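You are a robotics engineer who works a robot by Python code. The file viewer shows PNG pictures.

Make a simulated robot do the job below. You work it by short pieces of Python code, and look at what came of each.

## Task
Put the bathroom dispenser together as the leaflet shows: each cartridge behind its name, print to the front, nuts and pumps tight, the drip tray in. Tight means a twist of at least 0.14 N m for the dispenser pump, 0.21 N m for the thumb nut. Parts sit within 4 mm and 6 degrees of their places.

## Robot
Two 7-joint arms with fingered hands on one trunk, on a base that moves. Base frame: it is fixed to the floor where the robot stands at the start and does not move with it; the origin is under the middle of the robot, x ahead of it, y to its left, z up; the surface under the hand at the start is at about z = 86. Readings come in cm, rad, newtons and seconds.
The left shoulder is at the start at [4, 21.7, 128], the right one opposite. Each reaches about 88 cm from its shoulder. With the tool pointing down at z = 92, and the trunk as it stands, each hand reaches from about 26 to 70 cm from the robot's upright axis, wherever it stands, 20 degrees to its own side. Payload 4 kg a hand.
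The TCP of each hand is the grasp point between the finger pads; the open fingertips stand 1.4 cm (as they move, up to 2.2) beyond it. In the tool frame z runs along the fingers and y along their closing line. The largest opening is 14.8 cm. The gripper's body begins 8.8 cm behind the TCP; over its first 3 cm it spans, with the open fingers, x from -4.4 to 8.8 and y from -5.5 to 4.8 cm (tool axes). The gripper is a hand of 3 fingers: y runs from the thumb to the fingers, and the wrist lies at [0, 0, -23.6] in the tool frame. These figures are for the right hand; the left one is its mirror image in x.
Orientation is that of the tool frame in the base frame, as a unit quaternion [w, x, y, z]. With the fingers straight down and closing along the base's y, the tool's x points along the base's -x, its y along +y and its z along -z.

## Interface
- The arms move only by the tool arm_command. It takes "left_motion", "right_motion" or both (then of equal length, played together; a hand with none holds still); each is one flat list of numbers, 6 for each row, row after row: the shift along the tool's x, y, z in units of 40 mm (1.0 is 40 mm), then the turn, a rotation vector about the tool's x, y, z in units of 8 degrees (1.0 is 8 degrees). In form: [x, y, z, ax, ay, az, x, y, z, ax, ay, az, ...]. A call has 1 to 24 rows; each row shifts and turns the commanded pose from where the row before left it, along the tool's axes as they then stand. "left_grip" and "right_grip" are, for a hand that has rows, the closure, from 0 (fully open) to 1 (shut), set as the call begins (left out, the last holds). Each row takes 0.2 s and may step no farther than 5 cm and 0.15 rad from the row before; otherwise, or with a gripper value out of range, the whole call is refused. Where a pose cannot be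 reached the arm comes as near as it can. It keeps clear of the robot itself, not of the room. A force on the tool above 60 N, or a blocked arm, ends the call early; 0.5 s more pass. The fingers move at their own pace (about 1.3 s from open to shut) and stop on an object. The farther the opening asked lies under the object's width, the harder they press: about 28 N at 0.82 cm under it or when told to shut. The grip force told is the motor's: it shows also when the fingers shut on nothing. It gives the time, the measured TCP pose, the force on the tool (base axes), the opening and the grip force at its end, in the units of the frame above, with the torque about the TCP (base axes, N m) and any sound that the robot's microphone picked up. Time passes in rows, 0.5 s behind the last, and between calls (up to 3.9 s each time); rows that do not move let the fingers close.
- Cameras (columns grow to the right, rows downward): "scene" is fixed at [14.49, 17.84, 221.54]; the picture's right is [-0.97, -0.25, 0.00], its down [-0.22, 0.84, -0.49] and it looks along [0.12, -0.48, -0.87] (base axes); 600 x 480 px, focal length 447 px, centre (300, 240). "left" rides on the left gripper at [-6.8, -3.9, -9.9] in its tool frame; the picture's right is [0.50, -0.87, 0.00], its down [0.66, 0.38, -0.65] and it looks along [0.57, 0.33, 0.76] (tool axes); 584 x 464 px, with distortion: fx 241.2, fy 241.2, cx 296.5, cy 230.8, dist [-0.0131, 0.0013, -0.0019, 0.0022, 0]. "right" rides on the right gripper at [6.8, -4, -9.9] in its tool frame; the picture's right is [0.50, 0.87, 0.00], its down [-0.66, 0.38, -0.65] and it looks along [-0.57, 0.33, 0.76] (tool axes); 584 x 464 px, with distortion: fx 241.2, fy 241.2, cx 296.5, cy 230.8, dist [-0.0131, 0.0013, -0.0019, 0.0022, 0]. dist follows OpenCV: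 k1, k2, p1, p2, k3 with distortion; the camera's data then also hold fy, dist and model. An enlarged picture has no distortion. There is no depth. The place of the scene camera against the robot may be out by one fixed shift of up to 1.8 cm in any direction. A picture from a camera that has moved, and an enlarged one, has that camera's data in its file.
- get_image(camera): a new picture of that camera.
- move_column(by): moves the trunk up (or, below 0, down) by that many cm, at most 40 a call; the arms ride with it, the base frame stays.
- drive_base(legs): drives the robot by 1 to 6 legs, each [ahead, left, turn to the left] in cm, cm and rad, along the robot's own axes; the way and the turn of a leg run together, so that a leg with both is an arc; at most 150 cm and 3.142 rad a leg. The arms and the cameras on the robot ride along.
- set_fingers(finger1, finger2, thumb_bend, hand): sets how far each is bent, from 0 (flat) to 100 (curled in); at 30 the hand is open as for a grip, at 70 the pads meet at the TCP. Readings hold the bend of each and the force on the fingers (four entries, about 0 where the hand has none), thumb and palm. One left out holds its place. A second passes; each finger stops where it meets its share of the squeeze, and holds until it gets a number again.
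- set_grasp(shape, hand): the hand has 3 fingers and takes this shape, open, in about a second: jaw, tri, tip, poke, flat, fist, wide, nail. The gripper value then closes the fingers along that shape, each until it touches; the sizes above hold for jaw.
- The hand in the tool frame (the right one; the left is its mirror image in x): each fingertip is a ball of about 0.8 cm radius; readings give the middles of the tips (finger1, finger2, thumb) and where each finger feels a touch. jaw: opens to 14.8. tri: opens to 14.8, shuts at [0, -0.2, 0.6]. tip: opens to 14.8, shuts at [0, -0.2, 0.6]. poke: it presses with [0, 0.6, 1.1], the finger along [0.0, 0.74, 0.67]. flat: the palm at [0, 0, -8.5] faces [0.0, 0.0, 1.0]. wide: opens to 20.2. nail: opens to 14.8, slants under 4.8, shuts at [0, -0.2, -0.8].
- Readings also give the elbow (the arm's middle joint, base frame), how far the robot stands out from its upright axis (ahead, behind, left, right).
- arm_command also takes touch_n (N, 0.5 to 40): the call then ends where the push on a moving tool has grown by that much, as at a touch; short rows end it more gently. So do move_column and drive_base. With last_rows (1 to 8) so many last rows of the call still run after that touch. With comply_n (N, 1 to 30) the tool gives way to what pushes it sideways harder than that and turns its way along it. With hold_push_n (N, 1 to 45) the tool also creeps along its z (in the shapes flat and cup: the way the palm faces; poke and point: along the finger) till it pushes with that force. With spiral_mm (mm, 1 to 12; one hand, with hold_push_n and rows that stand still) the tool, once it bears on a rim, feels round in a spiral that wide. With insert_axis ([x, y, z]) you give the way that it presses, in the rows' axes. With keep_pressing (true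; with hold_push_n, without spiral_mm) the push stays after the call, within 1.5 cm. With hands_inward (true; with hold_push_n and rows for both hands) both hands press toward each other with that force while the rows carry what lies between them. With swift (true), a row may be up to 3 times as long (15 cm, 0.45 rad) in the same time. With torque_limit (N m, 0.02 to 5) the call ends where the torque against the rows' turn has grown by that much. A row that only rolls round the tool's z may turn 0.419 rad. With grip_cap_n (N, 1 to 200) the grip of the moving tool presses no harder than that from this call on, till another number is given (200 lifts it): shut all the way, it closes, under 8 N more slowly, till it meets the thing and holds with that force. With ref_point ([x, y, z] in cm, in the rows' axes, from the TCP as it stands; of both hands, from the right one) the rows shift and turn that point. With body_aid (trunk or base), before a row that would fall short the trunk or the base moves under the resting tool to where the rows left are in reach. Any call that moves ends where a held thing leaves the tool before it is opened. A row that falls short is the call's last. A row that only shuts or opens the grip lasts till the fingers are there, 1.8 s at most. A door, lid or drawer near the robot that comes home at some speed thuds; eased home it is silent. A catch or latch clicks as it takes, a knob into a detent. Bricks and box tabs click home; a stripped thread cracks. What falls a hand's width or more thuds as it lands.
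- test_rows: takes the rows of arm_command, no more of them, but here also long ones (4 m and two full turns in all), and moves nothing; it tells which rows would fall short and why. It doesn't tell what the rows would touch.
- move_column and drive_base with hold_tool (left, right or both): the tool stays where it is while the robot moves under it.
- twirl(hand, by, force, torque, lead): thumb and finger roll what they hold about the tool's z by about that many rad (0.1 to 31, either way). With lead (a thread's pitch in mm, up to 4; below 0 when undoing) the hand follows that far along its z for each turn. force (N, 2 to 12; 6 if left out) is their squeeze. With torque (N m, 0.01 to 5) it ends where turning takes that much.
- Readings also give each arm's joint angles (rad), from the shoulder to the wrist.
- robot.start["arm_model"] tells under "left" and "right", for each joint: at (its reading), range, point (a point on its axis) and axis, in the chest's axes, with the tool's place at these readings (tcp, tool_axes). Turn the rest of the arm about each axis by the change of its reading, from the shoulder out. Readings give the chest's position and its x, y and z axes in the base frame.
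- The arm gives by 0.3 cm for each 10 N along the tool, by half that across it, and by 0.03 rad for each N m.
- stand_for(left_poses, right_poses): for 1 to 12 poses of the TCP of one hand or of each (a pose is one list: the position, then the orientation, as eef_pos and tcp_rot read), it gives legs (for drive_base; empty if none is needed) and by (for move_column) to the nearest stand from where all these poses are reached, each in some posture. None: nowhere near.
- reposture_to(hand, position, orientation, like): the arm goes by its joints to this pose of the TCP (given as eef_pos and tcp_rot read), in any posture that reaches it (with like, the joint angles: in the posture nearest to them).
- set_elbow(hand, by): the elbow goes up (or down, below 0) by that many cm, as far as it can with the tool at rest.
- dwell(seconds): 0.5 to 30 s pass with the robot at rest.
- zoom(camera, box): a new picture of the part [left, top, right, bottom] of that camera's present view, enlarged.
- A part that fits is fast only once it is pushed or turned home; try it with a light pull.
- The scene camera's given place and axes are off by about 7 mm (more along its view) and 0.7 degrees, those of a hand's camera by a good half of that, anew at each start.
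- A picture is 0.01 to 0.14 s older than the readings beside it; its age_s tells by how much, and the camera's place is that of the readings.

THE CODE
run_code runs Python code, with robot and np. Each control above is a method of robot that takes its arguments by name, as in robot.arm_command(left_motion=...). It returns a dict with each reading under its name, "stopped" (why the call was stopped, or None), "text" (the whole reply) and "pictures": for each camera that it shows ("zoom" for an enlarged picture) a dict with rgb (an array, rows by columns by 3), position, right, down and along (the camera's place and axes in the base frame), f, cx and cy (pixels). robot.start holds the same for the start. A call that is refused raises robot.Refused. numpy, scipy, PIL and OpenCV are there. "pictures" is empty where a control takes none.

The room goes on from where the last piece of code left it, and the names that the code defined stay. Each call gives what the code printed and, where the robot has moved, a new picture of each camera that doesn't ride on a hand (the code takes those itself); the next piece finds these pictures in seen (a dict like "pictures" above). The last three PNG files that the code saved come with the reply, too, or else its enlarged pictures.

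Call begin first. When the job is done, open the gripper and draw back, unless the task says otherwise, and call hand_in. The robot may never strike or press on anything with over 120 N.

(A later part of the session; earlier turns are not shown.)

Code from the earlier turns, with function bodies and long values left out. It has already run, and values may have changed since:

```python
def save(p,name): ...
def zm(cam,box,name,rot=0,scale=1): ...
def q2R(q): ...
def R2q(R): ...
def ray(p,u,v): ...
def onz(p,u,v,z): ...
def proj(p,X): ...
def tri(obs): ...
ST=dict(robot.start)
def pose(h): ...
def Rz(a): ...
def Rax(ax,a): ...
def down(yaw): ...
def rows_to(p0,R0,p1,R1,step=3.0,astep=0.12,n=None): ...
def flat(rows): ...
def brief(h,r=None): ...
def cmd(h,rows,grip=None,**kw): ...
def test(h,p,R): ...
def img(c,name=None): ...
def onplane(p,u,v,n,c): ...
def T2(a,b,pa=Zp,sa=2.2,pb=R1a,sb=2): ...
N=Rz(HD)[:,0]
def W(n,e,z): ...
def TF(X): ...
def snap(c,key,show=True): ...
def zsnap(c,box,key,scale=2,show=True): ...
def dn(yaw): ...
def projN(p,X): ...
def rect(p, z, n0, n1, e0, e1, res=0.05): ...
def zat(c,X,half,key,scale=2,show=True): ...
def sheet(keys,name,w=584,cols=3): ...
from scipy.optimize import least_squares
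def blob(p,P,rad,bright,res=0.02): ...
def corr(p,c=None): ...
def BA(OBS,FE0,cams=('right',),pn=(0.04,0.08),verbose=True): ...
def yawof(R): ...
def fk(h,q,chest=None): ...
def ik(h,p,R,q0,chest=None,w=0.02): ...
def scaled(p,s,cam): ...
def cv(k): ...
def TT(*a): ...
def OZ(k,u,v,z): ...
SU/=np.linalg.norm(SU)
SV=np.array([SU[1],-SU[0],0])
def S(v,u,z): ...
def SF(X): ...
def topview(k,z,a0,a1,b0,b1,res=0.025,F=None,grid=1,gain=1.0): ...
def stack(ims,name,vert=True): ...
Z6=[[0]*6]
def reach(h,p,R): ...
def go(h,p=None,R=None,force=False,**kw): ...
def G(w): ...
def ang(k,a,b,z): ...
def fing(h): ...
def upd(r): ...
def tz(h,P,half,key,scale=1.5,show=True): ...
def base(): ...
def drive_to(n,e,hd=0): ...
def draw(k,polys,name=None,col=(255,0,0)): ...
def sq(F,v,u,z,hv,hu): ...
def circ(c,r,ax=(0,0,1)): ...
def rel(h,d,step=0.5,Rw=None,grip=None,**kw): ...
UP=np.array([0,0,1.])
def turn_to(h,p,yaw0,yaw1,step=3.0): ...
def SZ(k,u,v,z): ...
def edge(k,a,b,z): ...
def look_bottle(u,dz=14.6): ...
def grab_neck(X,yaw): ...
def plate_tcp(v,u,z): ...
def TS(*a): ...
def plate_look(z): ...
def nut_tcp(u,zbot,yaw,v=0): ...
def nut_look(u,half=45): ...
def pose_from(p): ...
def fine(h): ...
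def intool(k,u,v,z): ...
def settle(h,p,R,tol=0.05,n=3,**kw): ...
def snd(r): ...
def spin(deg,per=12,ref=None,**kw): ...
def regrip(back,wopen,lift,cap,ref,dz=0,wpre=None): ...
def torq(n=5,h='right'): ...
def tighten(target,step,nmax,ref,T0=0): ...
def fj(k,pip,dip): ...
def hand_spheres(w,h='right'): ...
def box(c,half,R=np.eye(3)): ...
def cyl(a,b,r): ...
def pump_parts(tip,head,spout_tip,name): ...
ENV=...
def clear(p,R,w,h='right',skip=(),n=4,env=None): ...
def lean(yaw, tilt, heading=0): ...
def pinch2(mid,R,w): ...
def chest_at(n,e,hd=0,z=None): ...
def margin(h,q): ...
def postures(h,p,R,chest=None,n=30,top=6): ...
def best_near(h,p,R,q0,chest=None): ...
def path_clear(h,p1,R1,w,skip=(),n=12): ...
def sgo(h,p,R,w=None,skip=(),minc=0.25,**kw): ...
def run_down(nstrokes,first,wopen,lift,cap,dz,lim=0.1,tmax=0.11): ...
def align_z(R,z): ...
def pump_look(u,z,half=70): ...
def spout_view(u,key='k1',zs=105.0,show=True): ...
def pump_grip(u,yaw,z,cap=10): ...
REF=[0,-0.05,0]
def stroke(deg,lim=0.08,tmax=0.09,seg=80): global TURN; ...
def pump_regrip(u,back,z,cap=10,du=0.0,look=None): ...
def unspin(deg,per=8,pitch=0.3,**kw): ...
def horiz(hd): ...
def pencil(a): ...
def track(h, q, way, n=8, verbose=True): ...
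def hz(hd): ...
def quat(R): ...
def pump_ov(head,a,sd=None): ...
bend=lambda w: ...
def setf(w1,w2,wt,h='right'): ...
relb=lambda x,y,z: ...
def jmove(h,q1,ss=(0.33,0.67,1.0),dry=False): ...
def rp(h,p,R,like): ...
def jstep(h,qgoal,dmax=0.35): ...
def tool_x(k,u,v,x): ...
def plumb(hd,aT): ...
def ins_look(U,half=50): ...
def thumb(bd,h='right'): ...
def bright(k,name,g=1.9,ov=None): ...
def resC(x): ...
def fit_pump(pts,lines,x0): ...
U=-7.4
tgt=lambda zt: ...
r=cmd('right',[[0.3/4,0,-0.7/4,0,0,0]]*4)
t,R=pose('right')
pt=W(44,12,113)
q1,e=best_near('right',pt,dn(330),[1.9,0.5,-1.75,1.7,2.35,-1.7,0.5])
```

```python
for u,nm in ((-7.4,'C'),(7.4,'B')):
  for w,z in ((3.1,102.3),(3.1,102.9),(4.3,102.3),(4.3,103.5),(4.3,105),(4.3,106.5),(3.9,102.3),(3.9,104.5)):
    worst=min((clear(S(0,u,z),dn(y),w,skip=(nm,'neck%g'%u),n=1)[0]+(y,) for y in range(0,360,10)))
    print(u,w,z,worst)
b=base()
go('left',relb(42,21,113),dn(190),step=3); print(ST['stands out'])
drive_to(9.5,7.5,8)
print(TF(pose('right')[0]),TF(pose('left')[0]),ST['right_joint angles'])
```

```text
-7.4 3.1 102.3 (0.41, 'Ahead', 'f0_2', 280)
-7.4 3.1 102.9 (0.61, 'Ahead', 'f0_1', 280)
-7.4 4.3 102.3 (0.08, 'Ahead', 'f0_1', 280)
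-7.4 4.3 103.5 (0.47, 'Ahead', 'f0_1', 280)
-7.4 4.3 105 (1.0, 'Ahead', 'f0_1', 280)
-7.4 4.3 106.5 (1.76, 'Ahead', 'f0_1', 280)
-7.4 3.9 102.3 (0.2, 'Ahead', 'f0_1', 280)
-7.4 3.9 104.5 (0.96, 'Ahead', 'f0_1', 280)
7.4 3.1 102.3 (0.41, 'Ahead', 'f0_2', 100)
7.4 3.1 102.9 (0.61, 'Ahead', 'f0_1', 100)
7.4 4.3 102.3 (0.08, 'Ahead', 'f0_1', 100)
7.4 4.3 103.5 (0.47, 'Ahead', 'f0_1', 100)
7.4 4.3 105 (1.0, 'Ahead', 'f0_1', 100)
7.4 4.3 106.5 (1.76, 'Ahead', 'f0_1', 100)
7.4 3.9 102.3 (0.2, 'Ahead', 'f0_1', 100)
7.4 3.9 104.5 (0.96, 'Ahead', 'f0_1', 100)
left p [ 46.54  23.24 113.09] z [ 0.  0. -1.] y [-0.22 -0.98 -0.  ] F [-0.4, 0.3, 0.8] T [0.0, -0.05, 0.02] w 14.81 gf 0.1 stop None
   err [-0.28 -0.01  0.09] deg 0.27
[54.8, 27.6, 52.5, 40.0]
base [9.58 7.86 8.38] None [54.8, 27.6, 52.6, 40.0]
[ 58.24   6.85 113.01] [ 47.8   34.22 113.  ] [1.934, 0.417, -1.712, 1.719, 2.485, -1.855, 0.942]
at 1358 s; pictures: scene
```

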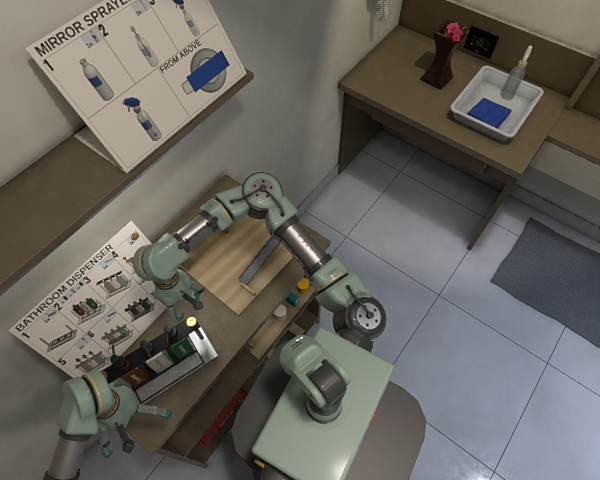

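```python
def cyaw(): return (yawof(pose('right')[1])-200)%360+200
def regrip2(u,back,z,cap=10,du=0.0,dv=0.03,wo=3.9):
    cmd('right',Z6*3,G(wo))
    r=rel('right',UP*(108.0-pose('right')[0][2]),step=1.0,touch_n=3); assert not r['stopped']
    y=cyaw()
    turn_to('right',S(dv,u+du,108.0),y,y+back)
    grip2(u+du,y+back,z,cap,dv)
def grip2(u,yaw,z,cap=10,dv=0.03):
    t,R=fine('right'); r=go('right',S(dv,u,z),dn(yaw),step=0.5,touch_n=2,quiet=True); assert not r['stopped'],r['text']
    cmd('right',Z6*2,G(3.4),grip_cap_n=cap); cmd('right',Z6*4,1.0,grip_cap_n=cap); fing('right'); print('w',ST['right_grip_width'],ST['right_mean force'],SF(pose('right')[0]),ST['right_joint angles'])
U=-7.4
cmd('right',Z6*2,G(3.9))
turn_to('right',S(0.03,U,111),330,425)
go('right',S(0.03,U,108.5),dn(425),step=1.0,touch_n=2)
print(ST['right_joint angles'])
spout_view(U,'k2',zs=105.6)
zat('scene',S(0,U,105),35,'k1',1.3,False); draw('k1',pump_ov(S(0,U,105.5),UP))
```

```text
right p [ 60.32 -10.6  111.05] z [-0.  0. -1.] y [-0.67  0.74  0.  ] F [-0.7, 0.1, -0.7] T [0.0, -0.01, -0.01] w 3.94 gf 0.1 stop None
   err [0.11 0.01 0.05] deg 0.16
right p [ 60.29 -10.59 108.62] z [-0.  0. -1.] y [-0.67  0.74  0.  ] F [0.2, 0.2, 0.9] T [0.0, 0.03, 0.02] w 3.94 gf 0.1 stop None
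   err [0.08 0.02 0.12] deg 0.11
[1.588, 0.229, -1.335, 1.553, 2.403, -2.274, -0.412]
at 1363 s; pictures: scene, k2.png, k1.png
```

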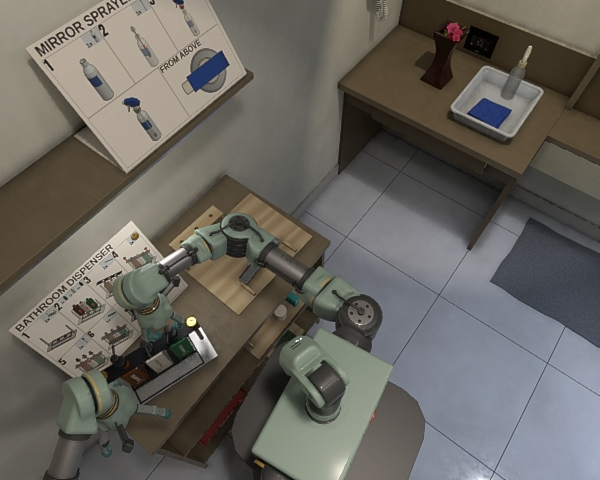

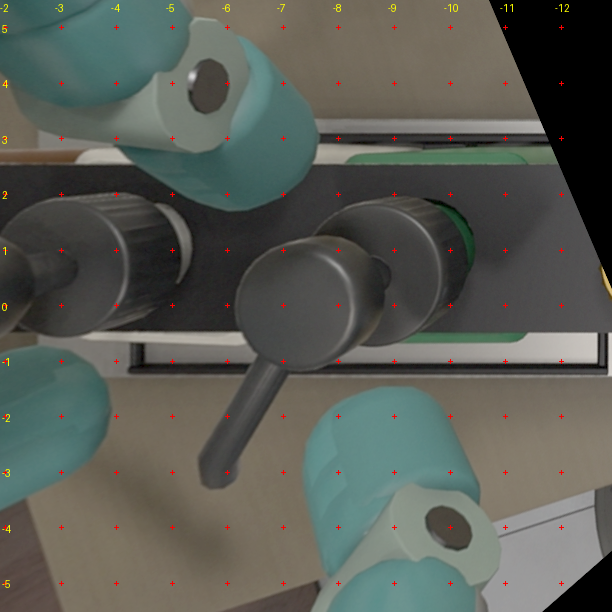

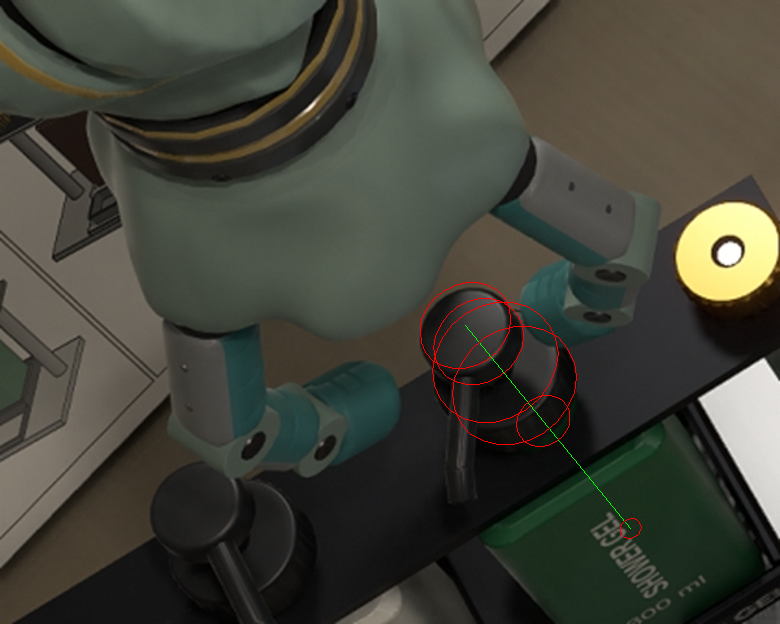

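```python
grip2(U,425,103.1,cap=10)
print(torq(2))
unspin(27,per=5,torque_limit=0.1)
for i in range(3):
    r=cmd('right',[[0,0,-0.15/4,0,0,0]]); T,F=torq(2); print(SF(pose('right')[0]),T,F,snd(r))
    if abs(F[2])>2.0: break
fing('right')
spout_view(U,'k2',zs=106.0)
zat('scene',S(0,U,105),35,'k1',1.3,False); draw('k1',pump_ov(S(0,U,105.9),UP))
```

```text
{'bend': [63.0, 63.0, 62.0], 'finger forces': [9.1, 9.0, 0.0, 0.0, 8.8, 0.1], 'fingertips': [[1.85, 1.0, 0.52], [-1.79, 1.06, 0.59], [-0.04, -2.05, 0.61]], 'touch': [[1.4, 0.68, 0.56], [-1.44, 0.66, 0.5], [0.02, -1.6, 0.47]]}
w 2.75 [-0.09, 0.13, 0.1] [  0.02  -7.36 103.11] [1.466, 0.237, -1.335, 1.585, 2.262, -2.229, -0.443]
(array([-0.01,  0.02,  0.03]), array([-0.22,  0.06, -0.03]))
yaw 92.1 S [  0.12  -7.56 103.2 ] F [0.3, -0.6, -0.3] T [-0.02, -0.01, 0.01] None []
[  0.13  -7.56 103.3 ] [0.   0.01 0.  ] [ 0.03  0.2  -0.21] []
[  0.13  -7.61 103.43] [-0.01 -0.02 -0.01] [-0.1   0.11 -0.08] []
[  0.07  -7.54 103.68] [ 0.   -0.01 -0.01] [-0.18 -0.4  -0.09] []
{'bend': [64.0, 63.0, 62.0], 'finger forces': [8.4, 8.5, 0.1, 0.0, 10.1, 0.1], 'fingertips': [[1.85, 1.0, 0.52], [-1.85, 0.95, 0.57], [0.0, -2.27, 0.51]], 'touch': [[1.39, 0.62, 0.55], [-1.35, 0.74, 0.51], [0.06, -1.63, 0.46]]}
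at 1377 s; pictures: scene, k2.png, k1.png
```

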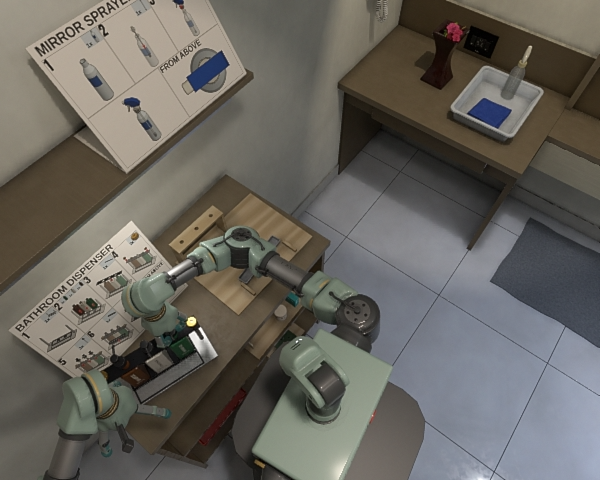

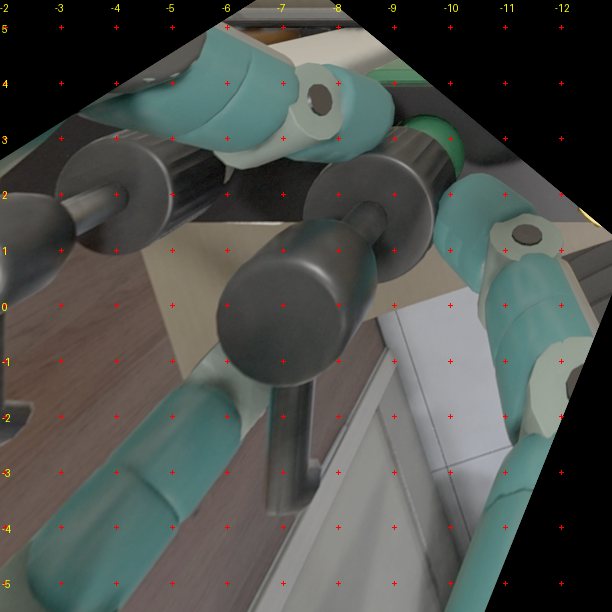

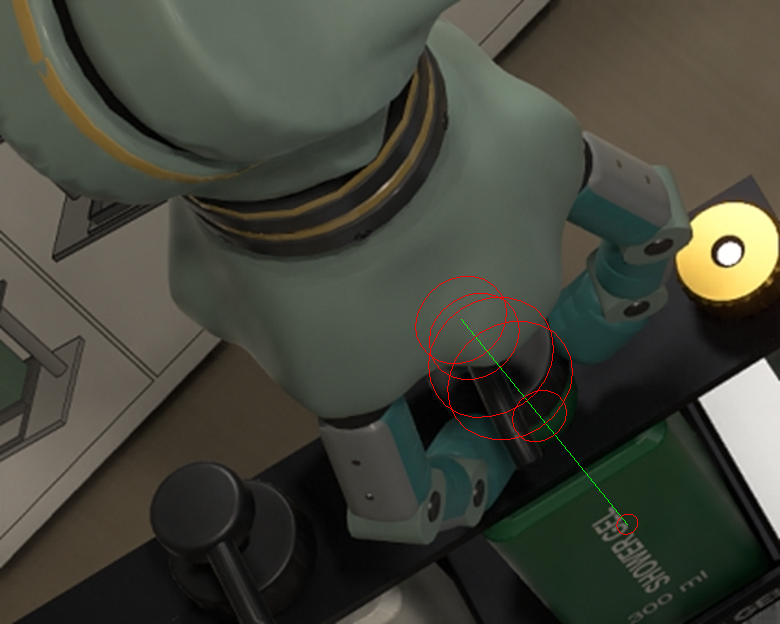

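```python
spin(3,per=3,ref=REF)
def set_down(nmax=12,lim=3.0):
    for i in range(nmax):
        r=cmd('right',[[0,0,0.1/4,0,0,0]]); T,F=torq(2); print(SF(pose('right')[0]),T,F,snd(r))
        if F[2]>lim: return True
    return False
ok=set_down()
spout_view(U,'k2',zs=105.5)
z=fine('right')[0][2]; print(z)
assert ok and z<103.25
cmd('right',[[0,0,-0.1/4,0,0,0]])
TURN=0
s=stroke(70,lim=0.08,seg=70); print(s,TURN,torq(3)); fing('right')
zat('scene',S(0,U+3,105),35,'k1',1.3,True)
```

```text
yaw 88.9 S [  0.06  -7.56 103.79] F [-0.8, -0.3, -0.4] T [0.02, 0.02, -0.02] None []
[  0.15  -7.59 103.55] [0.01 0.03 0.01] [-0.26 -0.11 -0.24] []
[  0.09  -7.52 103.49] [-0.01  0.01  0.  ] [ 0.18  0.26 -0.02] []
[ -0.01  -7.57 103.41] [ 0.03 -0.01  0.01] [ 0.   -0.01 -0.07] []
[ -0.02  -7.56 103.41] [-0.03 -0.01  0.02] [ 0.36  0.01 -0.08] []
[  0.15  -7.54 103.07] [-0.01 -0.01  0.01] [ 0.79  1.18 -0.02] []
[  0.2   -7.49 103.04] [ 0.02  0.06 -0.01] [-0.03  0.54 -1.54] []
[  0.11  -7.58 103.1 ] [0.02 0.01 0.01] [0.63 1.32 2.31] []
[  0.11  -7.6  103.06] [0.01 0.01 0.01] [0.47 1.81 2.98] []
[  0.13  -7.51 102.94] [ 0.   -0.01 -0.01] [-0.39  0.49  4.73] []
102.9266006485246
yaw 19.1 S [  0.03  -7.44 103.  ] F [1.5, 2.2, 1.1] T [0.01, -0.03, 0.01] None []
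False 69.72427288925661 (array([0.04, 0.01, 0.  ]), array([0.64, 2.16, 0.77]))
{'bend': [64.0, 63.0, 62.0], 'finger forces': [8.5, 9.0, 0.0, 0.1, 9.4, 0.0], 'fingertips': [[1.75, 0.98, 0.61], [-1.79, 1.01, 0.63], [0.04, -2.11, 0.49]], 'touch': [[1.37, 0.57, 0.58], [-1.46, 0.73, 0.67], [0.01, -1.59, 0.48]]}
at 1396 s; pictures: scene, k2.png, k1.png
```

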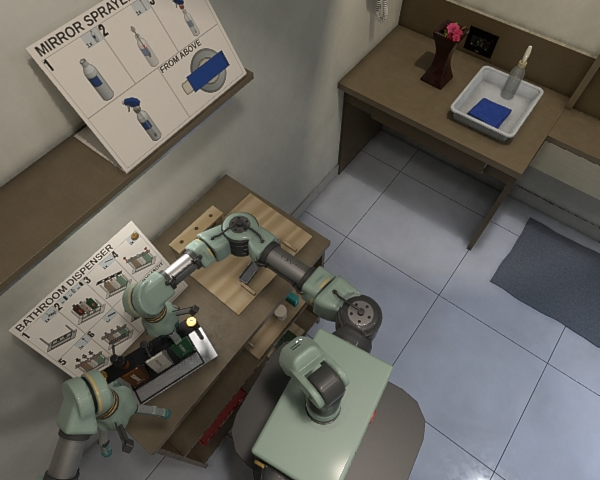

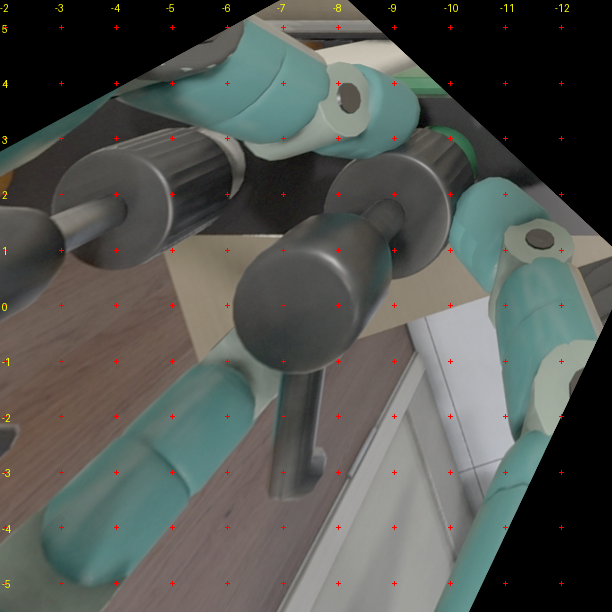

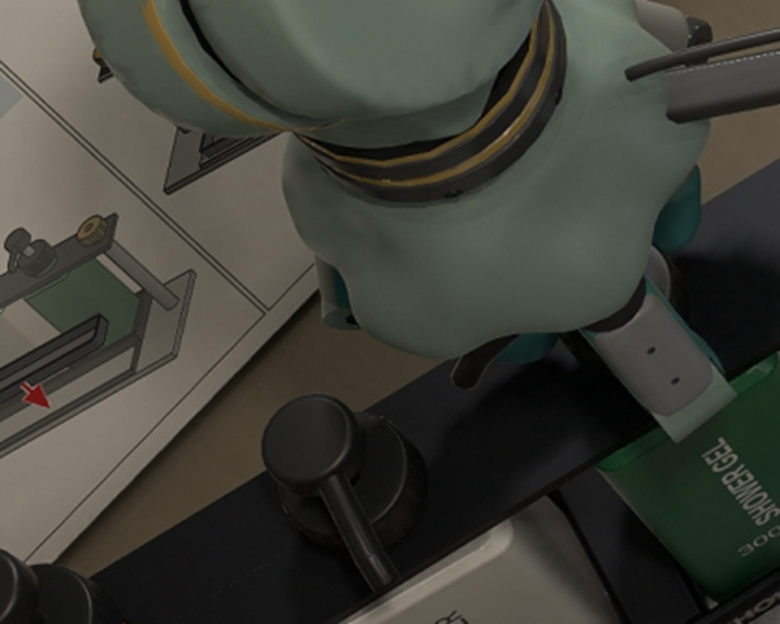

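```python
rel('right',SU*0.05,step=0.1)
s=stroke(130,lim=0.08,seg=65); print(s,TURN,torq(3),ST['right_joint angles']); assert not s
regrip2(U,240,102.95,cap=10,du=-0.02)
s=stroke(240,lim=0.08); print(s,TURN,torq(3)); fing('right')
spout_view(U,'k2',zs=105.2)
```

```text
right S [  0.1   -7.36 102.92] T [ 59.72  13.47 102.92] moved [ 0.08  0.05 -0.08] F [0.0, 0.5, 2.4] stop None
yaw 314.0 S [  0.2   -7.43 102.97] F [0.4, -0.4, 0.9] T [0.04, -0.01, 0.03] None []
yaw 249.1 S [  0.29  -7.45 102.78] F [0.2, -0.4, 2.0] T [-0.01, -0.03, 0.0] None []
False 199.7602299298599 (array([ 0.02, -0.03,  0.04]), array([-0.37,  0.54,  0.62])) [1.906, 0.192, -2.0, 1.581, 2.327, -1.452, 2.183]
right S [  0.13  -7.35 108.04] T [ 59.75  13.46 108.04] moved [-0.05  0.17  5.29] F [0.4, 0.7, -0.1] stop None
right p [ 60.16 -10.77 107.92] z [-0.01 -0.   -1.  ] y [-0.96 -0.28  0.01] F [-0.5, 0.1, 1.3] T [0.0, 0.02, -0.02] w 3.78 gf 0.0 stop None
   err [-0.04 -0.14 -0.08] deg 0.42
{'bend': [64.0, 64.0, 61.0], 'finger forces': [6.0, 6.3, 0.1, 0.0, 6.3, 0.1], 'fingertips': [[1.85, 0.98, 0.52], [-1.74, 1.12, 0.49], [0.04, -2.29, 0.49]], 'touch': [[1.35, 0.76, 0.52], [-1.3, 0.82, 0.42], [-0.03, -1.66, 0.39]]}
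w 3.19 [0.04, 0.0, 0.08] [  0.12  -7.63 102.86] [1.405, 0.222, -1.229, 1.59, 2.302, -2.388, -1.464]
yaw 49.3 S [ -0.02  -7.45 102.59] F [0.3, 2.5, 0.3] T [0.04, 0.01, 0.03] None []
yaw 329.1 S [  0.06  -7.41 102.81] F [0.8, 2.9, -0.1] T [0.06, 0.02, 0.05] None []
yaw 249.1 S [  0.26  -7.44 102.62] F [0.7, 1.5, 2.0] T [0.05, 0.02, 0.09] None []
False 439.7687288548436 (array([0.05, 0.  , 0.03]), array([0.89, 0.75, 2.64]))
{'bend': [64.0, 64.0, 62.0], 'finger forces': [7.4, 7.7, 0.1, 0.0, 8.9, 0.0], 'fingertips': [[1.69, 0.97, 0.54], [-1.71, 1.08, 0.49], [0.01, -2.22, 0.57]], 'touch': [[1.25, 0.62, 0.46], [-1.23, 0.79, 0.34], [-0.03, -1.66, 0.45]]}
at 1430 s; pictures: scene, k2.png
```

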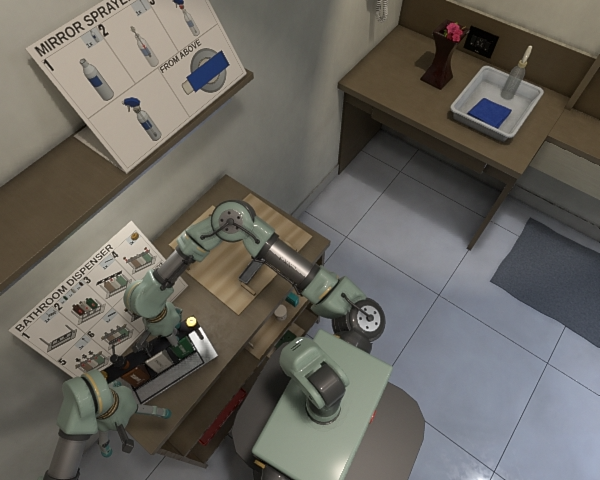

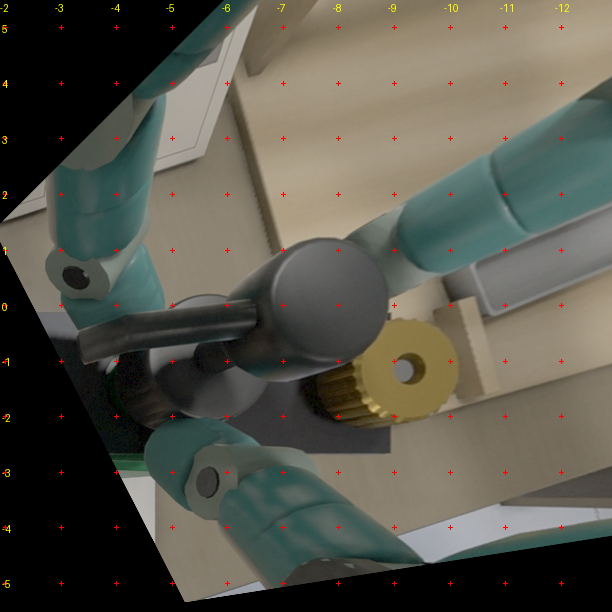

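```python
regrip2(U,225,102.8,cap=10,du=0.05,dv=0.08)
s=stroke(225,lim=0.08,seg=75); print(s,TURN,torq(3)); assert not s
regrip2(U,118,102.65,cap=18,du=0.05,dv=0.08)
s=stroke(28,lim=0.08,seg=28); print(s,TURN,torq(3))
spout_view(U,'k2',zs=105.0)
```

```text
right S [  0.14  -7.64 107.82] T [ 59.67  13.19 107.82] moved [-0.08  0.01  5.16] F [-0.3, -0.2, -1.2] stop None
right p [ 60.16 -10.47 107.87] z [-0.   -0.01 -1.  ] y [-1.   -0.03  0.  ] F [0.1, 0.2, -0.6] T [-0.02, 0.0, -0.01] w 3.93 gf 0.1 stop None
   err [-0.12  0.14 -0.13] deg 0.48
{'bend': [63.0, 62.0, 63.0], 'finger forces': [6.0, 6.5, 0.0, 0.1, 6.8, 0.0], 'fingertips': [[1.83, 1.15, 0.57], [-1.86, 1.06, 0.65], [-0.02, -1.99, 0.53]], 'touch': [[1.37, 0.76, 0.53], [-1.35, 0.9, 0.54], [-0.05, -1.51, 0.52]]}
w 2.6 [-0.05, 0.14, 0.27] [  0.18  -7.5  102.76] [1.4, 0.22, -1.223, 1.585, 2.297, -2.386, -1.215]
yaw 39.1 S [  0.19  -7.46 102.65] F [0.3, 0.1, 0.8] T [-0.03, 0.05, -0.01] None []
yaw 324.1 S [  0.05  -7.4  102.53] F [-2.9, 1.0, 2.2] T [0.0, 0.09, 0.05] None []
yaw 248.9 S [  0.05  -7.38 102.49] F [-3.1, 3.3, 1.2] T [0.06, 0.11, 0.03] None []
False 665.2320994467151 (array([0.03, 0.06, 0.04]), array([-3.17,  2.04,  0.5 ]))
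right S [  0.23  -7.4  107.88] T [ 59.83  13.39 107.88] moved [0.01 0.07 5.43] F [-0.4, 0.1, 0.0] stop None
right p [ 60.18 -10.64 108.07] z [-0.01  0.   -1.  ] y [ 0.27  0.96 -0.  ] F [0.5, 0.3, 0.4] T [0.0, 0.0, 0.01] w 4.02 gf 0.0 stop None
   err [-0.1  -0.03  0.07] deg 0.35
{'bend': [64.0, 64.0, 61.0], 'finger forces': [13.7, 13.5, 0.0, 0.0, 11.6, 0.0], 'fingertips': [[1.83, 1.0, 0.43], [-1.84, 0.99, 0.31], [0.02, -2.16, 0.4]], 'touch': [[1.24, 0.78, 0.44], [-1.4, 0.81, 0.38], [0.03, -1.67, 0.38]]}
w 3.35 [0.3, 0.52, -0.04] [  0.02  -7.44 102.59] [1.634, 0.258, -1.578, 1.587, 2.248, -1.92, 0.396]
yaw 339.0 S [  0.08  -7.65 102.56] F [-0.7, 1.4, 0.8] T [0.04, 0.0, 0.04] None []
False 693.4049394214692 (array([0.03, 0.02, 0.05]), array([ 0.4 ,  2.56, -0.01]))
at 1473 s; pictures: scene, k2.png
```

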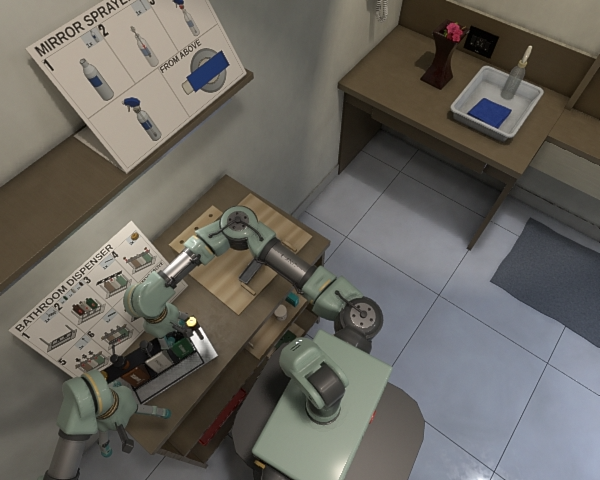

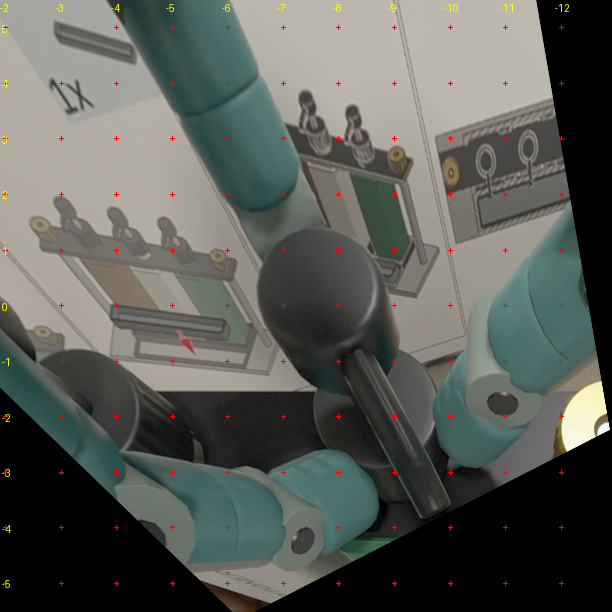

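```python
rel('right',SU*0.05,step=0.1)
y0=yawof(pose('right')[1])
s=tighten(0.11,4,8,REF)
if s and torq(4)[0][2]<0.195: s=tighten(0.195,2,8,REF)
TURN+=(y0-yawof(pose('right')[1])+30)%360-30
print(s,TURN,torq(8)); fing('right')
spout_view(U,'k2',zs=105.0)
zat('scene',S(0,U+3,105),35,'k1',1.3,True)
```

```text
right S [  0.1   -7.64 102.56] T [ 59.64  13.2  102.56] moved [ 0.03 -0.01  0.01] F [-0.5, 2.3, 0.4] stop None
0 yaw 335.2 Tz 0.010 [ 0.08  2.28 -0.02] [] None
1 yaw 331.1 Tz 0.007 [-0.86  0.26  0.03] [] None
2 yaw 327.2 Tz 0.040 [-0.22  1.15  0.17] [] None
3 yaw 323.1 Tz 0.070 [-0.19  2.49 -0.28] [] None
4 yaw 319.3 Tz 0.111 [0.44 2.8  0.05] [] None
0 yaw 317.4 Tz 0.087 [-1.13  2.49  0.05] [] None
1 yaw 315.3 Tz 0.077 [ 0.56  0.74 -0.14] [] None
2 yaw 313.3 Tz 0.107 [0.82 2.19 0.04] [] None
3 yaw 311.3 Tz 0.127 [ 0.84  2.77 -0.12] [] None
4 yaw 309.2 Tz 0.143 [ 0.81  3.36 -0.05] [] None
5 yaw 307.5 Tz 0.180 [ 1.    3.05 -0.23] [] None
6 yaw 305.2 Tz 0.193 [-1.42  2.22  0.05] [] None
7 yaw 303.4 Tz 0.186 [ 0.32  3.09 -0.  ] [] None
False 728.8974455453788 (array([-0.01, -0.01,  0.18]), array([ 0.2 ,  3.19, -0.16]))
{'bend': [64.0, 65.0, 61.0], 'finger forces': [12.7, 11.8, 0.0, 0.0, 12.7, 0.0], 'fingertips': [[1.82, 0.86, 0.4], [-1.73, 0.95, 0.44], [0.07, -2.02, 0.38]], 'touch': [[1.45, 0.73, 0.26], [-1.44, 0.76, 0.36], [0.07, -1.57, 0.3]]}
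at 1521 s; pictures: scene, k2.png, k1.png
```

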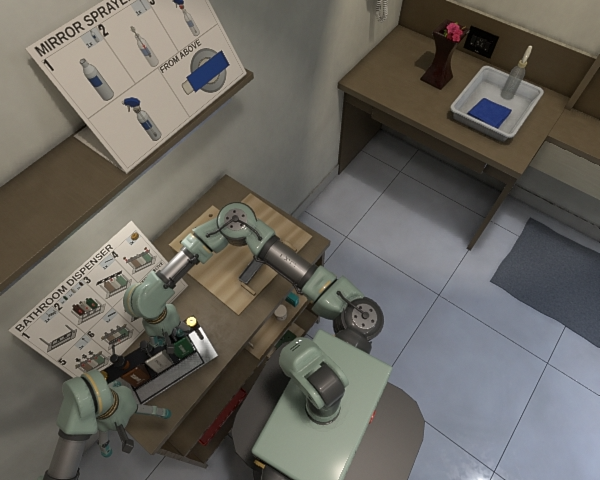

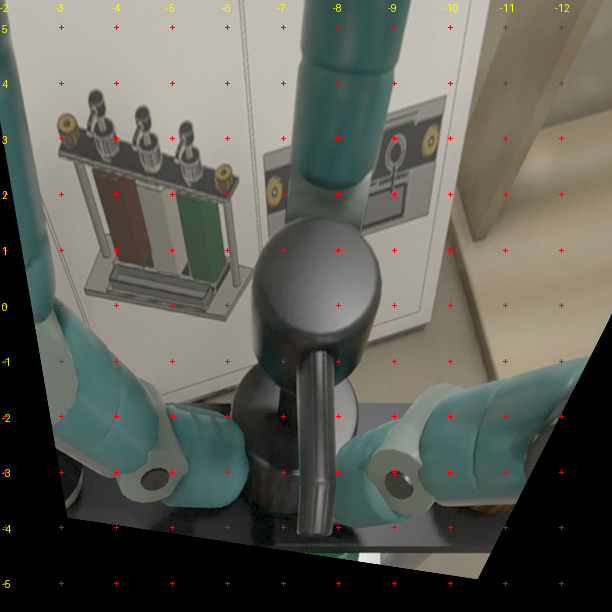

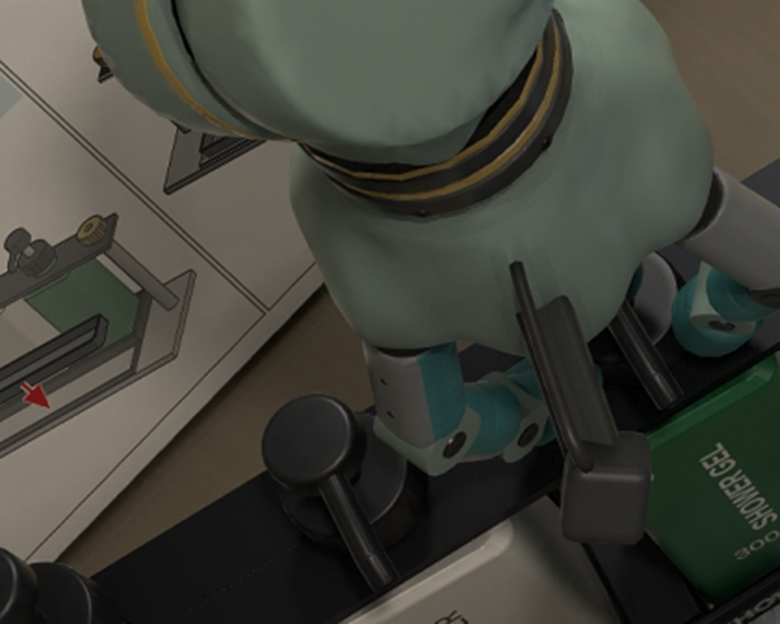

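```python
rel('right',SU*0.07,step=0.1)
tighten(0.205,1.5,2,REF)
T1,F1=torq(10); print(T1,F1)
cmd('right',Z6*3,G(3.9)); T0,F0=torq(10); print('zero',T0,F0,'net',T1[2]-T0[2])
r=rel('right',UP*(108.3-pose('right')[0][2]),step=1.0,touch_n=3)
spout_view(U,'k2',zs=105.0)
```

```text
right S [  0.26  -7.47 102.47] T [ 59.84  13.31 102.47] moved [0. 0. 0.] F [0.4, 1.6, 0.4] stop None
0 yaw 301.9 Tz 0.194 [ 0.28  2.72 -0.05] [] None
1 yaw 300.6 Tz 0.198 [0.17 2.59 0.02] [] None
[-0.02 -0.03  0.21] [0.16 2.54 0.06]
zero [-0.01  0.01 -0.01] [ 0.22  0.42 -0.01] net 0.223
right S [  0.15  -7.39 108.28] T [ 59.76  13.42 108.28] moved [0.15 0.06 5.83] F [0.1, -0.8, -0.5] stop None
at 1547 s; pictures: scene, k2.png
```

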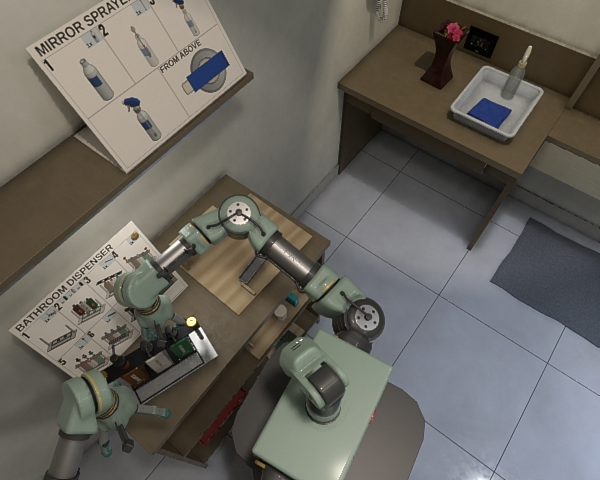

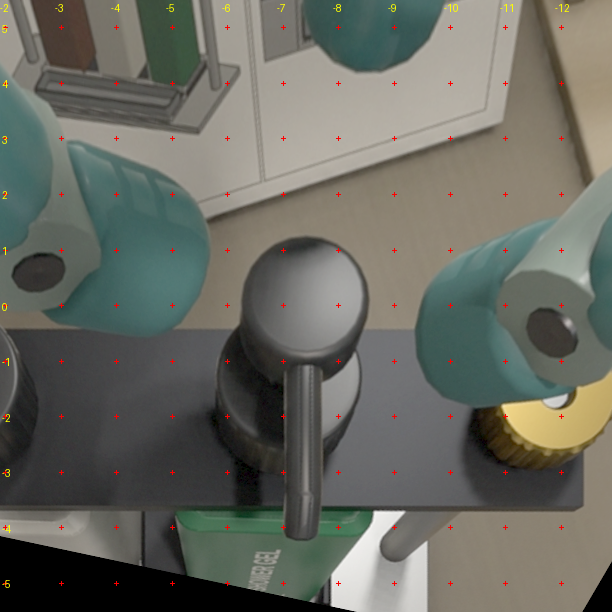

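```python
ENV.update(pump_parts(S(0,-7.4,104.9-16.1),S(0,-7.4,104.9),S(-4,-7.4,104.5),'C'))
rel('right',UP*3,step=1.5)
drive_to(12.3,19.5,8)
print(TF(pose('right')[0]),TF(pose('left')[0]),ST['right_joint angles'])
U=7.4
cmd('right',Z6*2,G(4.3))
turn_to('right',S(0.03,U+0.2,109.6),cyaw(),300)
spout_view(U,'k2',zs=106.2)
zat('right',S(0,U,105),60,'k3',1.3,False); bright('k3','k3.png',1.6,ov=pump_ov(S(0,U,106.2),UP))
zat('scene',S(0,U,105),35,'k1',1.3,False); draw('k1',pump_ov(S(0,U,106.2),UP))
```

```text
right S [  0.13  -7.61 111.26] T [ 59.67  13.22 111.26] moved [-0.16 -0.15  2.98] F [-0.2, -0.1, -0.1] stop None
base [12.61 19.28  7.86] None [56.0, 27.6, 52.3, 33.8]
[ 62.29  24.4  111.36] [ 50.93  45.49 113.14] [1.969, 0.225, -1.805, 1.529, 2.498, -1.758, 1.398]
right p [ 70.28   0.77 109.76] z [-0. -0. -1.] y [ 0.99  0.13 -0.  ] F [-0.1, 0.0, -1.0] T [-0.05, 0.02, 0.0] w 4.35 gf 0.1 stop None
   err [0.23 0.06 0.16] deg 0.18
at 1552 s; pictures: scene, k2.png, k3.png, k1.png
```

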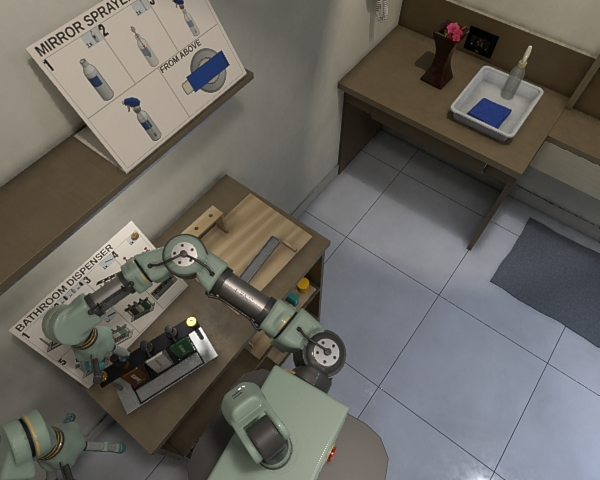

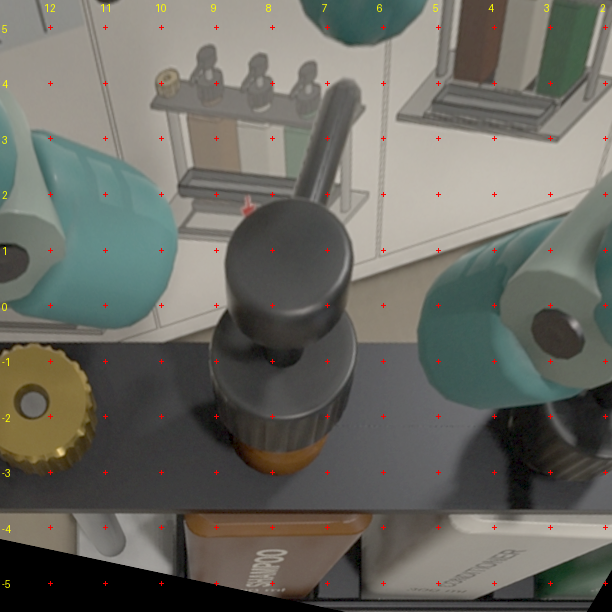

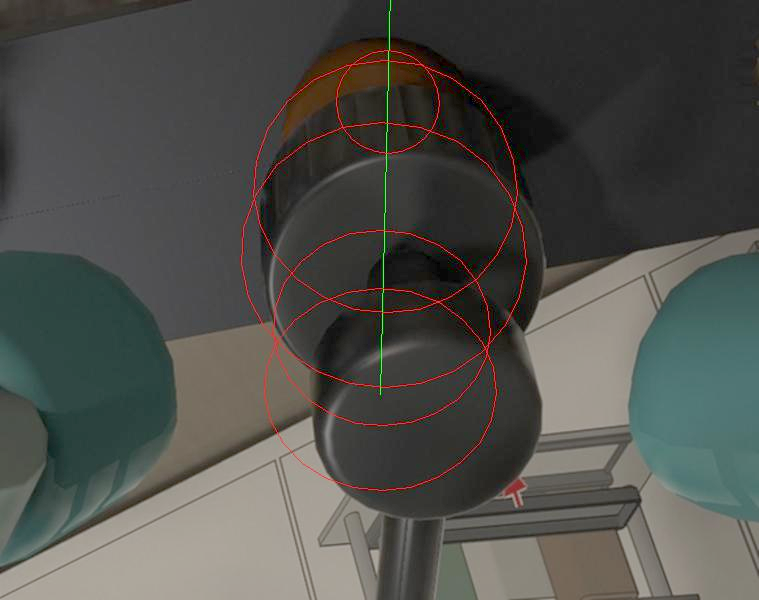

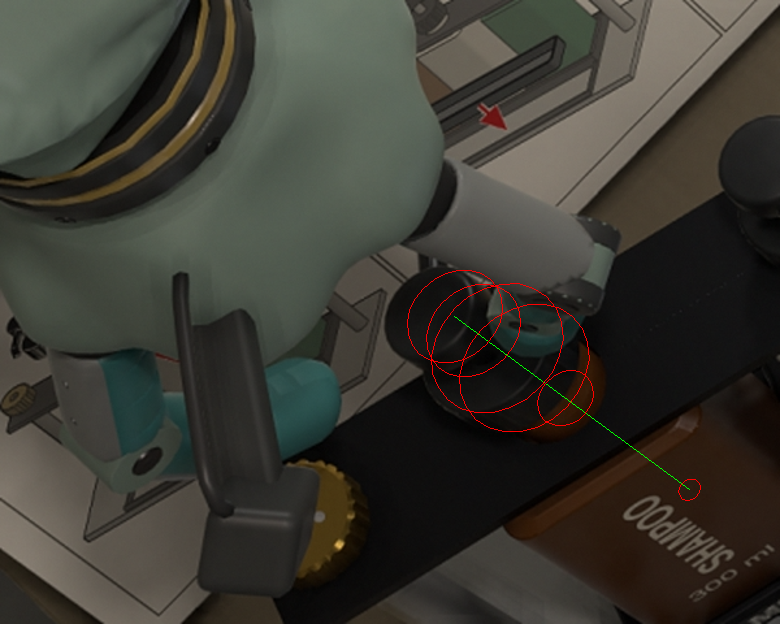

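```python
ht,er=TS(('k3',432,430),('k1',434,315)); print('head top',ht,er)
def resB(x):
    a=UP+SV*x[3]+SU*x[4]; a=a/np.linalg.norm(a); c=S(x[0],x[1],x[2]); out=[]
    for k,s,uv,w in [('k3',2.75,(432,430),1),('k3',0,(407,287),1),('k1',2.75,(434,315),1),('k3',-1.8,(396,216),0.5)]:
        out+=list((projN(cv(k),np.array([c+a*s]))[0][0]-uv)*w)
    return out+[(x[2]-103.85)*60]
s=least_squares(resB,[0.3,7.6,103.8,0,0]); print(s.x,np.round(s.fun,1))
x=s.x; aBn=UP+SV*x[3]+SU*x[4]; aBn/=np.linalg.norm(aBn); cB=S(*x[:3]); print(np.degrees(np.arccos(aBn[2])))
bright('k3','k3.png',1.6,ov=pump_ov(cB+aBn*2.15,aBn))
```

```text
head top [  0.31   7.8  106.97] [0.07 0.07]
[  0.43   7.58 103.87   0.05   0.08] [ 0.4 -3.5  0.7  0.9 -1.1 -6.9 -0.8 -1.1  1.3]
5.359897012225945
at 1552 s; pictures: k3.png
```

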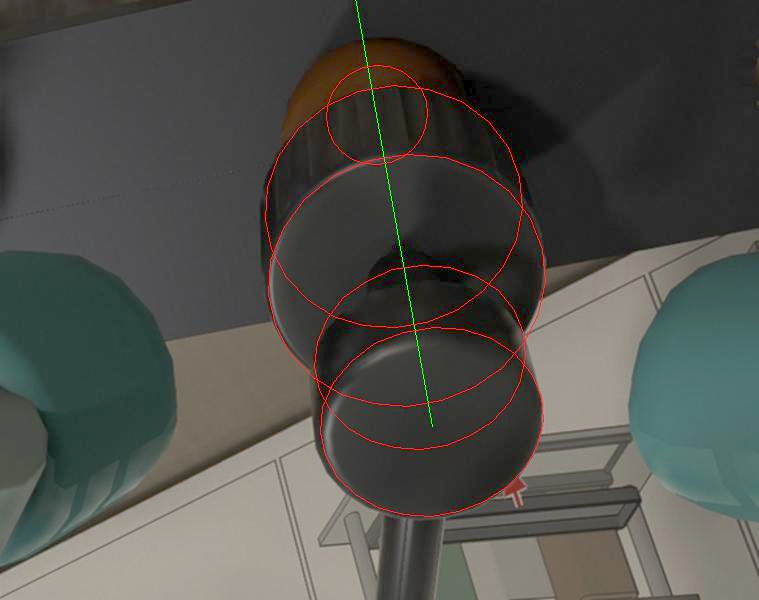

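```python
aBn=UP+SV*0.035+SU*0.075; aBn/=np.linalg.norm(aBn); cB=S(0.28,7.6,103.9)
ENV.update(pump_parts(cB-aBn*13.95,cB+aBn*2.15,cB+aBn*2+SV*3.76-SU*1.37,'B'))
turn_to('right',cB+aBn*5.7,cyaw(),242)
Rg=align_z(dn(242),-aBn)
go('right',cB+aBn*5.7,Rg,step=0.5); print(ST['right_joint angles'])
r=sgo('right',cB,Rg,step=0.5,touch_n=2,skip=('neck7',)); assert not r['stopped']
cmd('right',Z6*2,G(3.4),grip_cap_n=10); cmd('right',Z6*4,1.0,grip_cap_n=10); fing('right'); print(torq(2))
rel('right',aBn*0.2,step=0.1)
r=go('right',S(0.07,7.42,104.1),dn(242),step=0.1,astep=0.02,touch_n=2.5); print(torq(2)); fing('right')
zat('right',S(0,U,105),90,'k3',1.3,False); t,R=pose('right'); bright('k3','k3.png',1.6,ov=pump_ov(t+UP*2.1,UP))
spout_view(U,'k2',zs=106.3)
```

```text
right p [ 70.46   0.62 109.43] z [ 0. -0. -1.] y [ 0.63 -0.78  0.  ] F [-0.1, -0.4, 0.2] T [0.04, 0.0, 0.0] w 4.35 gf 0.1 stop None
   err [-0.21 -0.12 -0.15] deg 0.22
right p [ 70.72   0.86 109.63] z [-0.08 -0.03 -1.  ] y [ 0.63 -0.78 -0.03] F [0.7, -0.1, -1.1] T [0.01, 0.02, -0.01] w 4.35 gf 0.0 stop None
   err [0.05 0.12 0.05] deg 0.37
[2.0, 0.024, -2.014, 1.218, 2.688, -1.717, 2.183]
clear (0.58, 'Bcollar', 'f1_0tip', 0.91)
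right p [ 70.27   0.44 103.86] z [-0.07 -0.03 -1.  ] y [ 0.64 -0.77 -0.02] F [-0.5, -0.4, -0.5] T [0.0, 0.0, 0.02] w 4.35 gf 0.1 stop None
   err [ 0.03 -0.11 -0.04] deg 0.29
{'bend': [64.0, 64.0, 62.0], 'finger forces': [7.2, 7.3, 0.0, 0.0, 8.2, 0.0], 'fingertips': [[1.85, 1.1, 0.48], [-1.68, 1.07, 0.56], [0.0, -2.17, 0.57]], 'touch': [[1.41, 0.74, 0.42], [-1.3, 0.72, 0.33], [0.05, -1.72, 0.47]]}
(array([0.01, 0.01, 0.01]), array([0.11, 0.17, 0.2 ]))
right S [  0.46   7.54 104.04] T [ 64.73  27.5  104.04] moved [ 0.06 -0.09  0.15] F [-0.1, 0.9, -0.7] stop None
right p [ 69.97   0.61 104.15] z [ 0. -0. -1.] y [ 0.63 -0.77  0.  ] F [-0.2, -0.2, 0.4] T [0.01, 0.02, 0.03] w 3.04 gf 10.1 stop None
   err [0.01 0.06 0.05] deg 0.13
(array([-0.02,  0.01,  0.  ]), array([-0.08,  0.04, -0.44]))
{'bend': [64.0, 64.0, 62.0], 'finger forces': [7.5, 7.1, 0.1, 0.0, 9.9, 0.1], 'fingertips': [[1.82, 0.99, 0.44], [-1.76, 0.89, 0.43], [0.01, -2.19, 0.57]], 'touch': [[1.47, 0.7, 0.42], [-1.29, 0.55, 0.45], [0.04, -1.76, 0.51]]}
at 1565 s; pictures: scene, k3.png, k2.png
```

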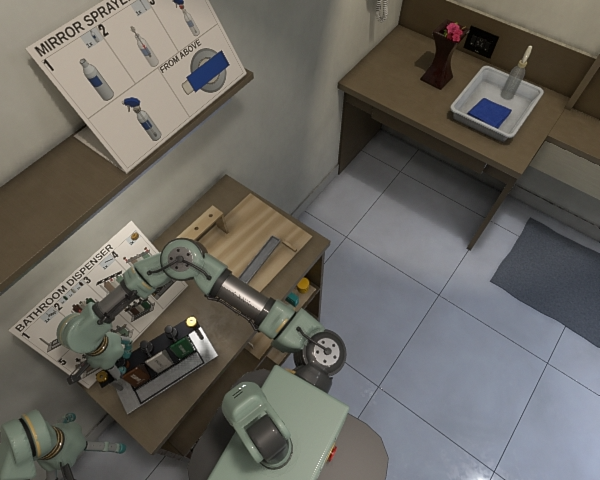

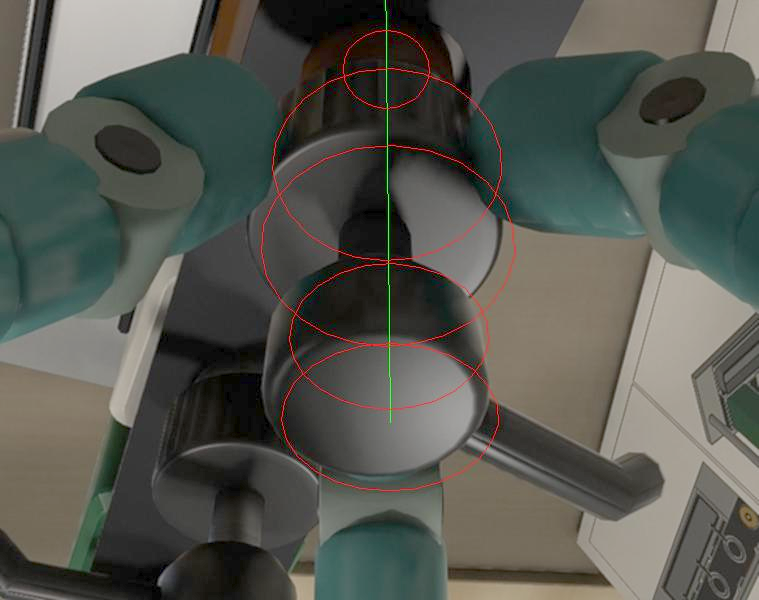

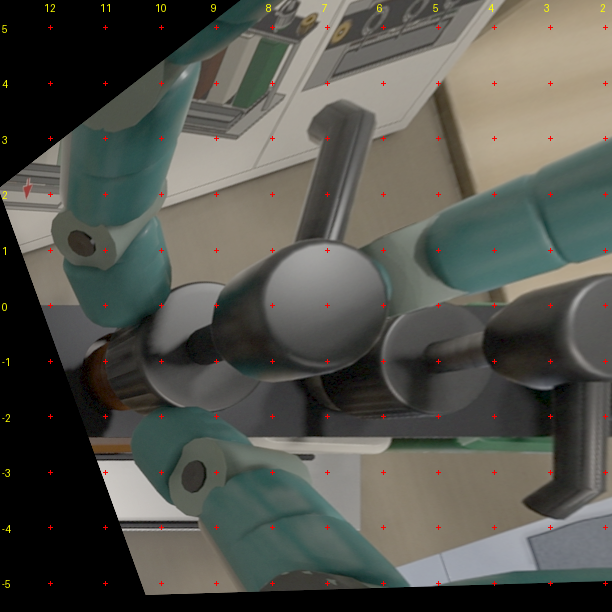

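```python
unspin(191,per=8,pitch=0,torque_limit=0.1)
print(torq(2),ST['right_joint angles'])
spout_view(U,'k2',zs=106.3)
zat('scene',S(0,U,105),35,'k1',1.3,False); draw('k1',pump_ov(S(0,U,106.2),UP))
```

```text
yaw 321.7 S [  0.01   7.51 104.11] F [1.1, -0.4, -0.3] T [0.02, -0.01, -0.02] None []
yaw 41.1 S [ -0.06   7.54 103.99] F [0.9, -0.1, -0.2] T [0.0, 0.01, -0.02] None []
yaw 72.8 S [ -0.06   7.51 104.  ] F [0.1, 0.0, 0.4] T [0.01, -0.02, -0.03] None []
(array([ 0.01, -0.01, -0.01]), array([-0.23,  0.21, -0.16])) [1.482, 0.134, -1.279, 1.421, 2.288, -2.318, -0.599]
at 1572 s; pictures: scene, k2.png, k1.png
```

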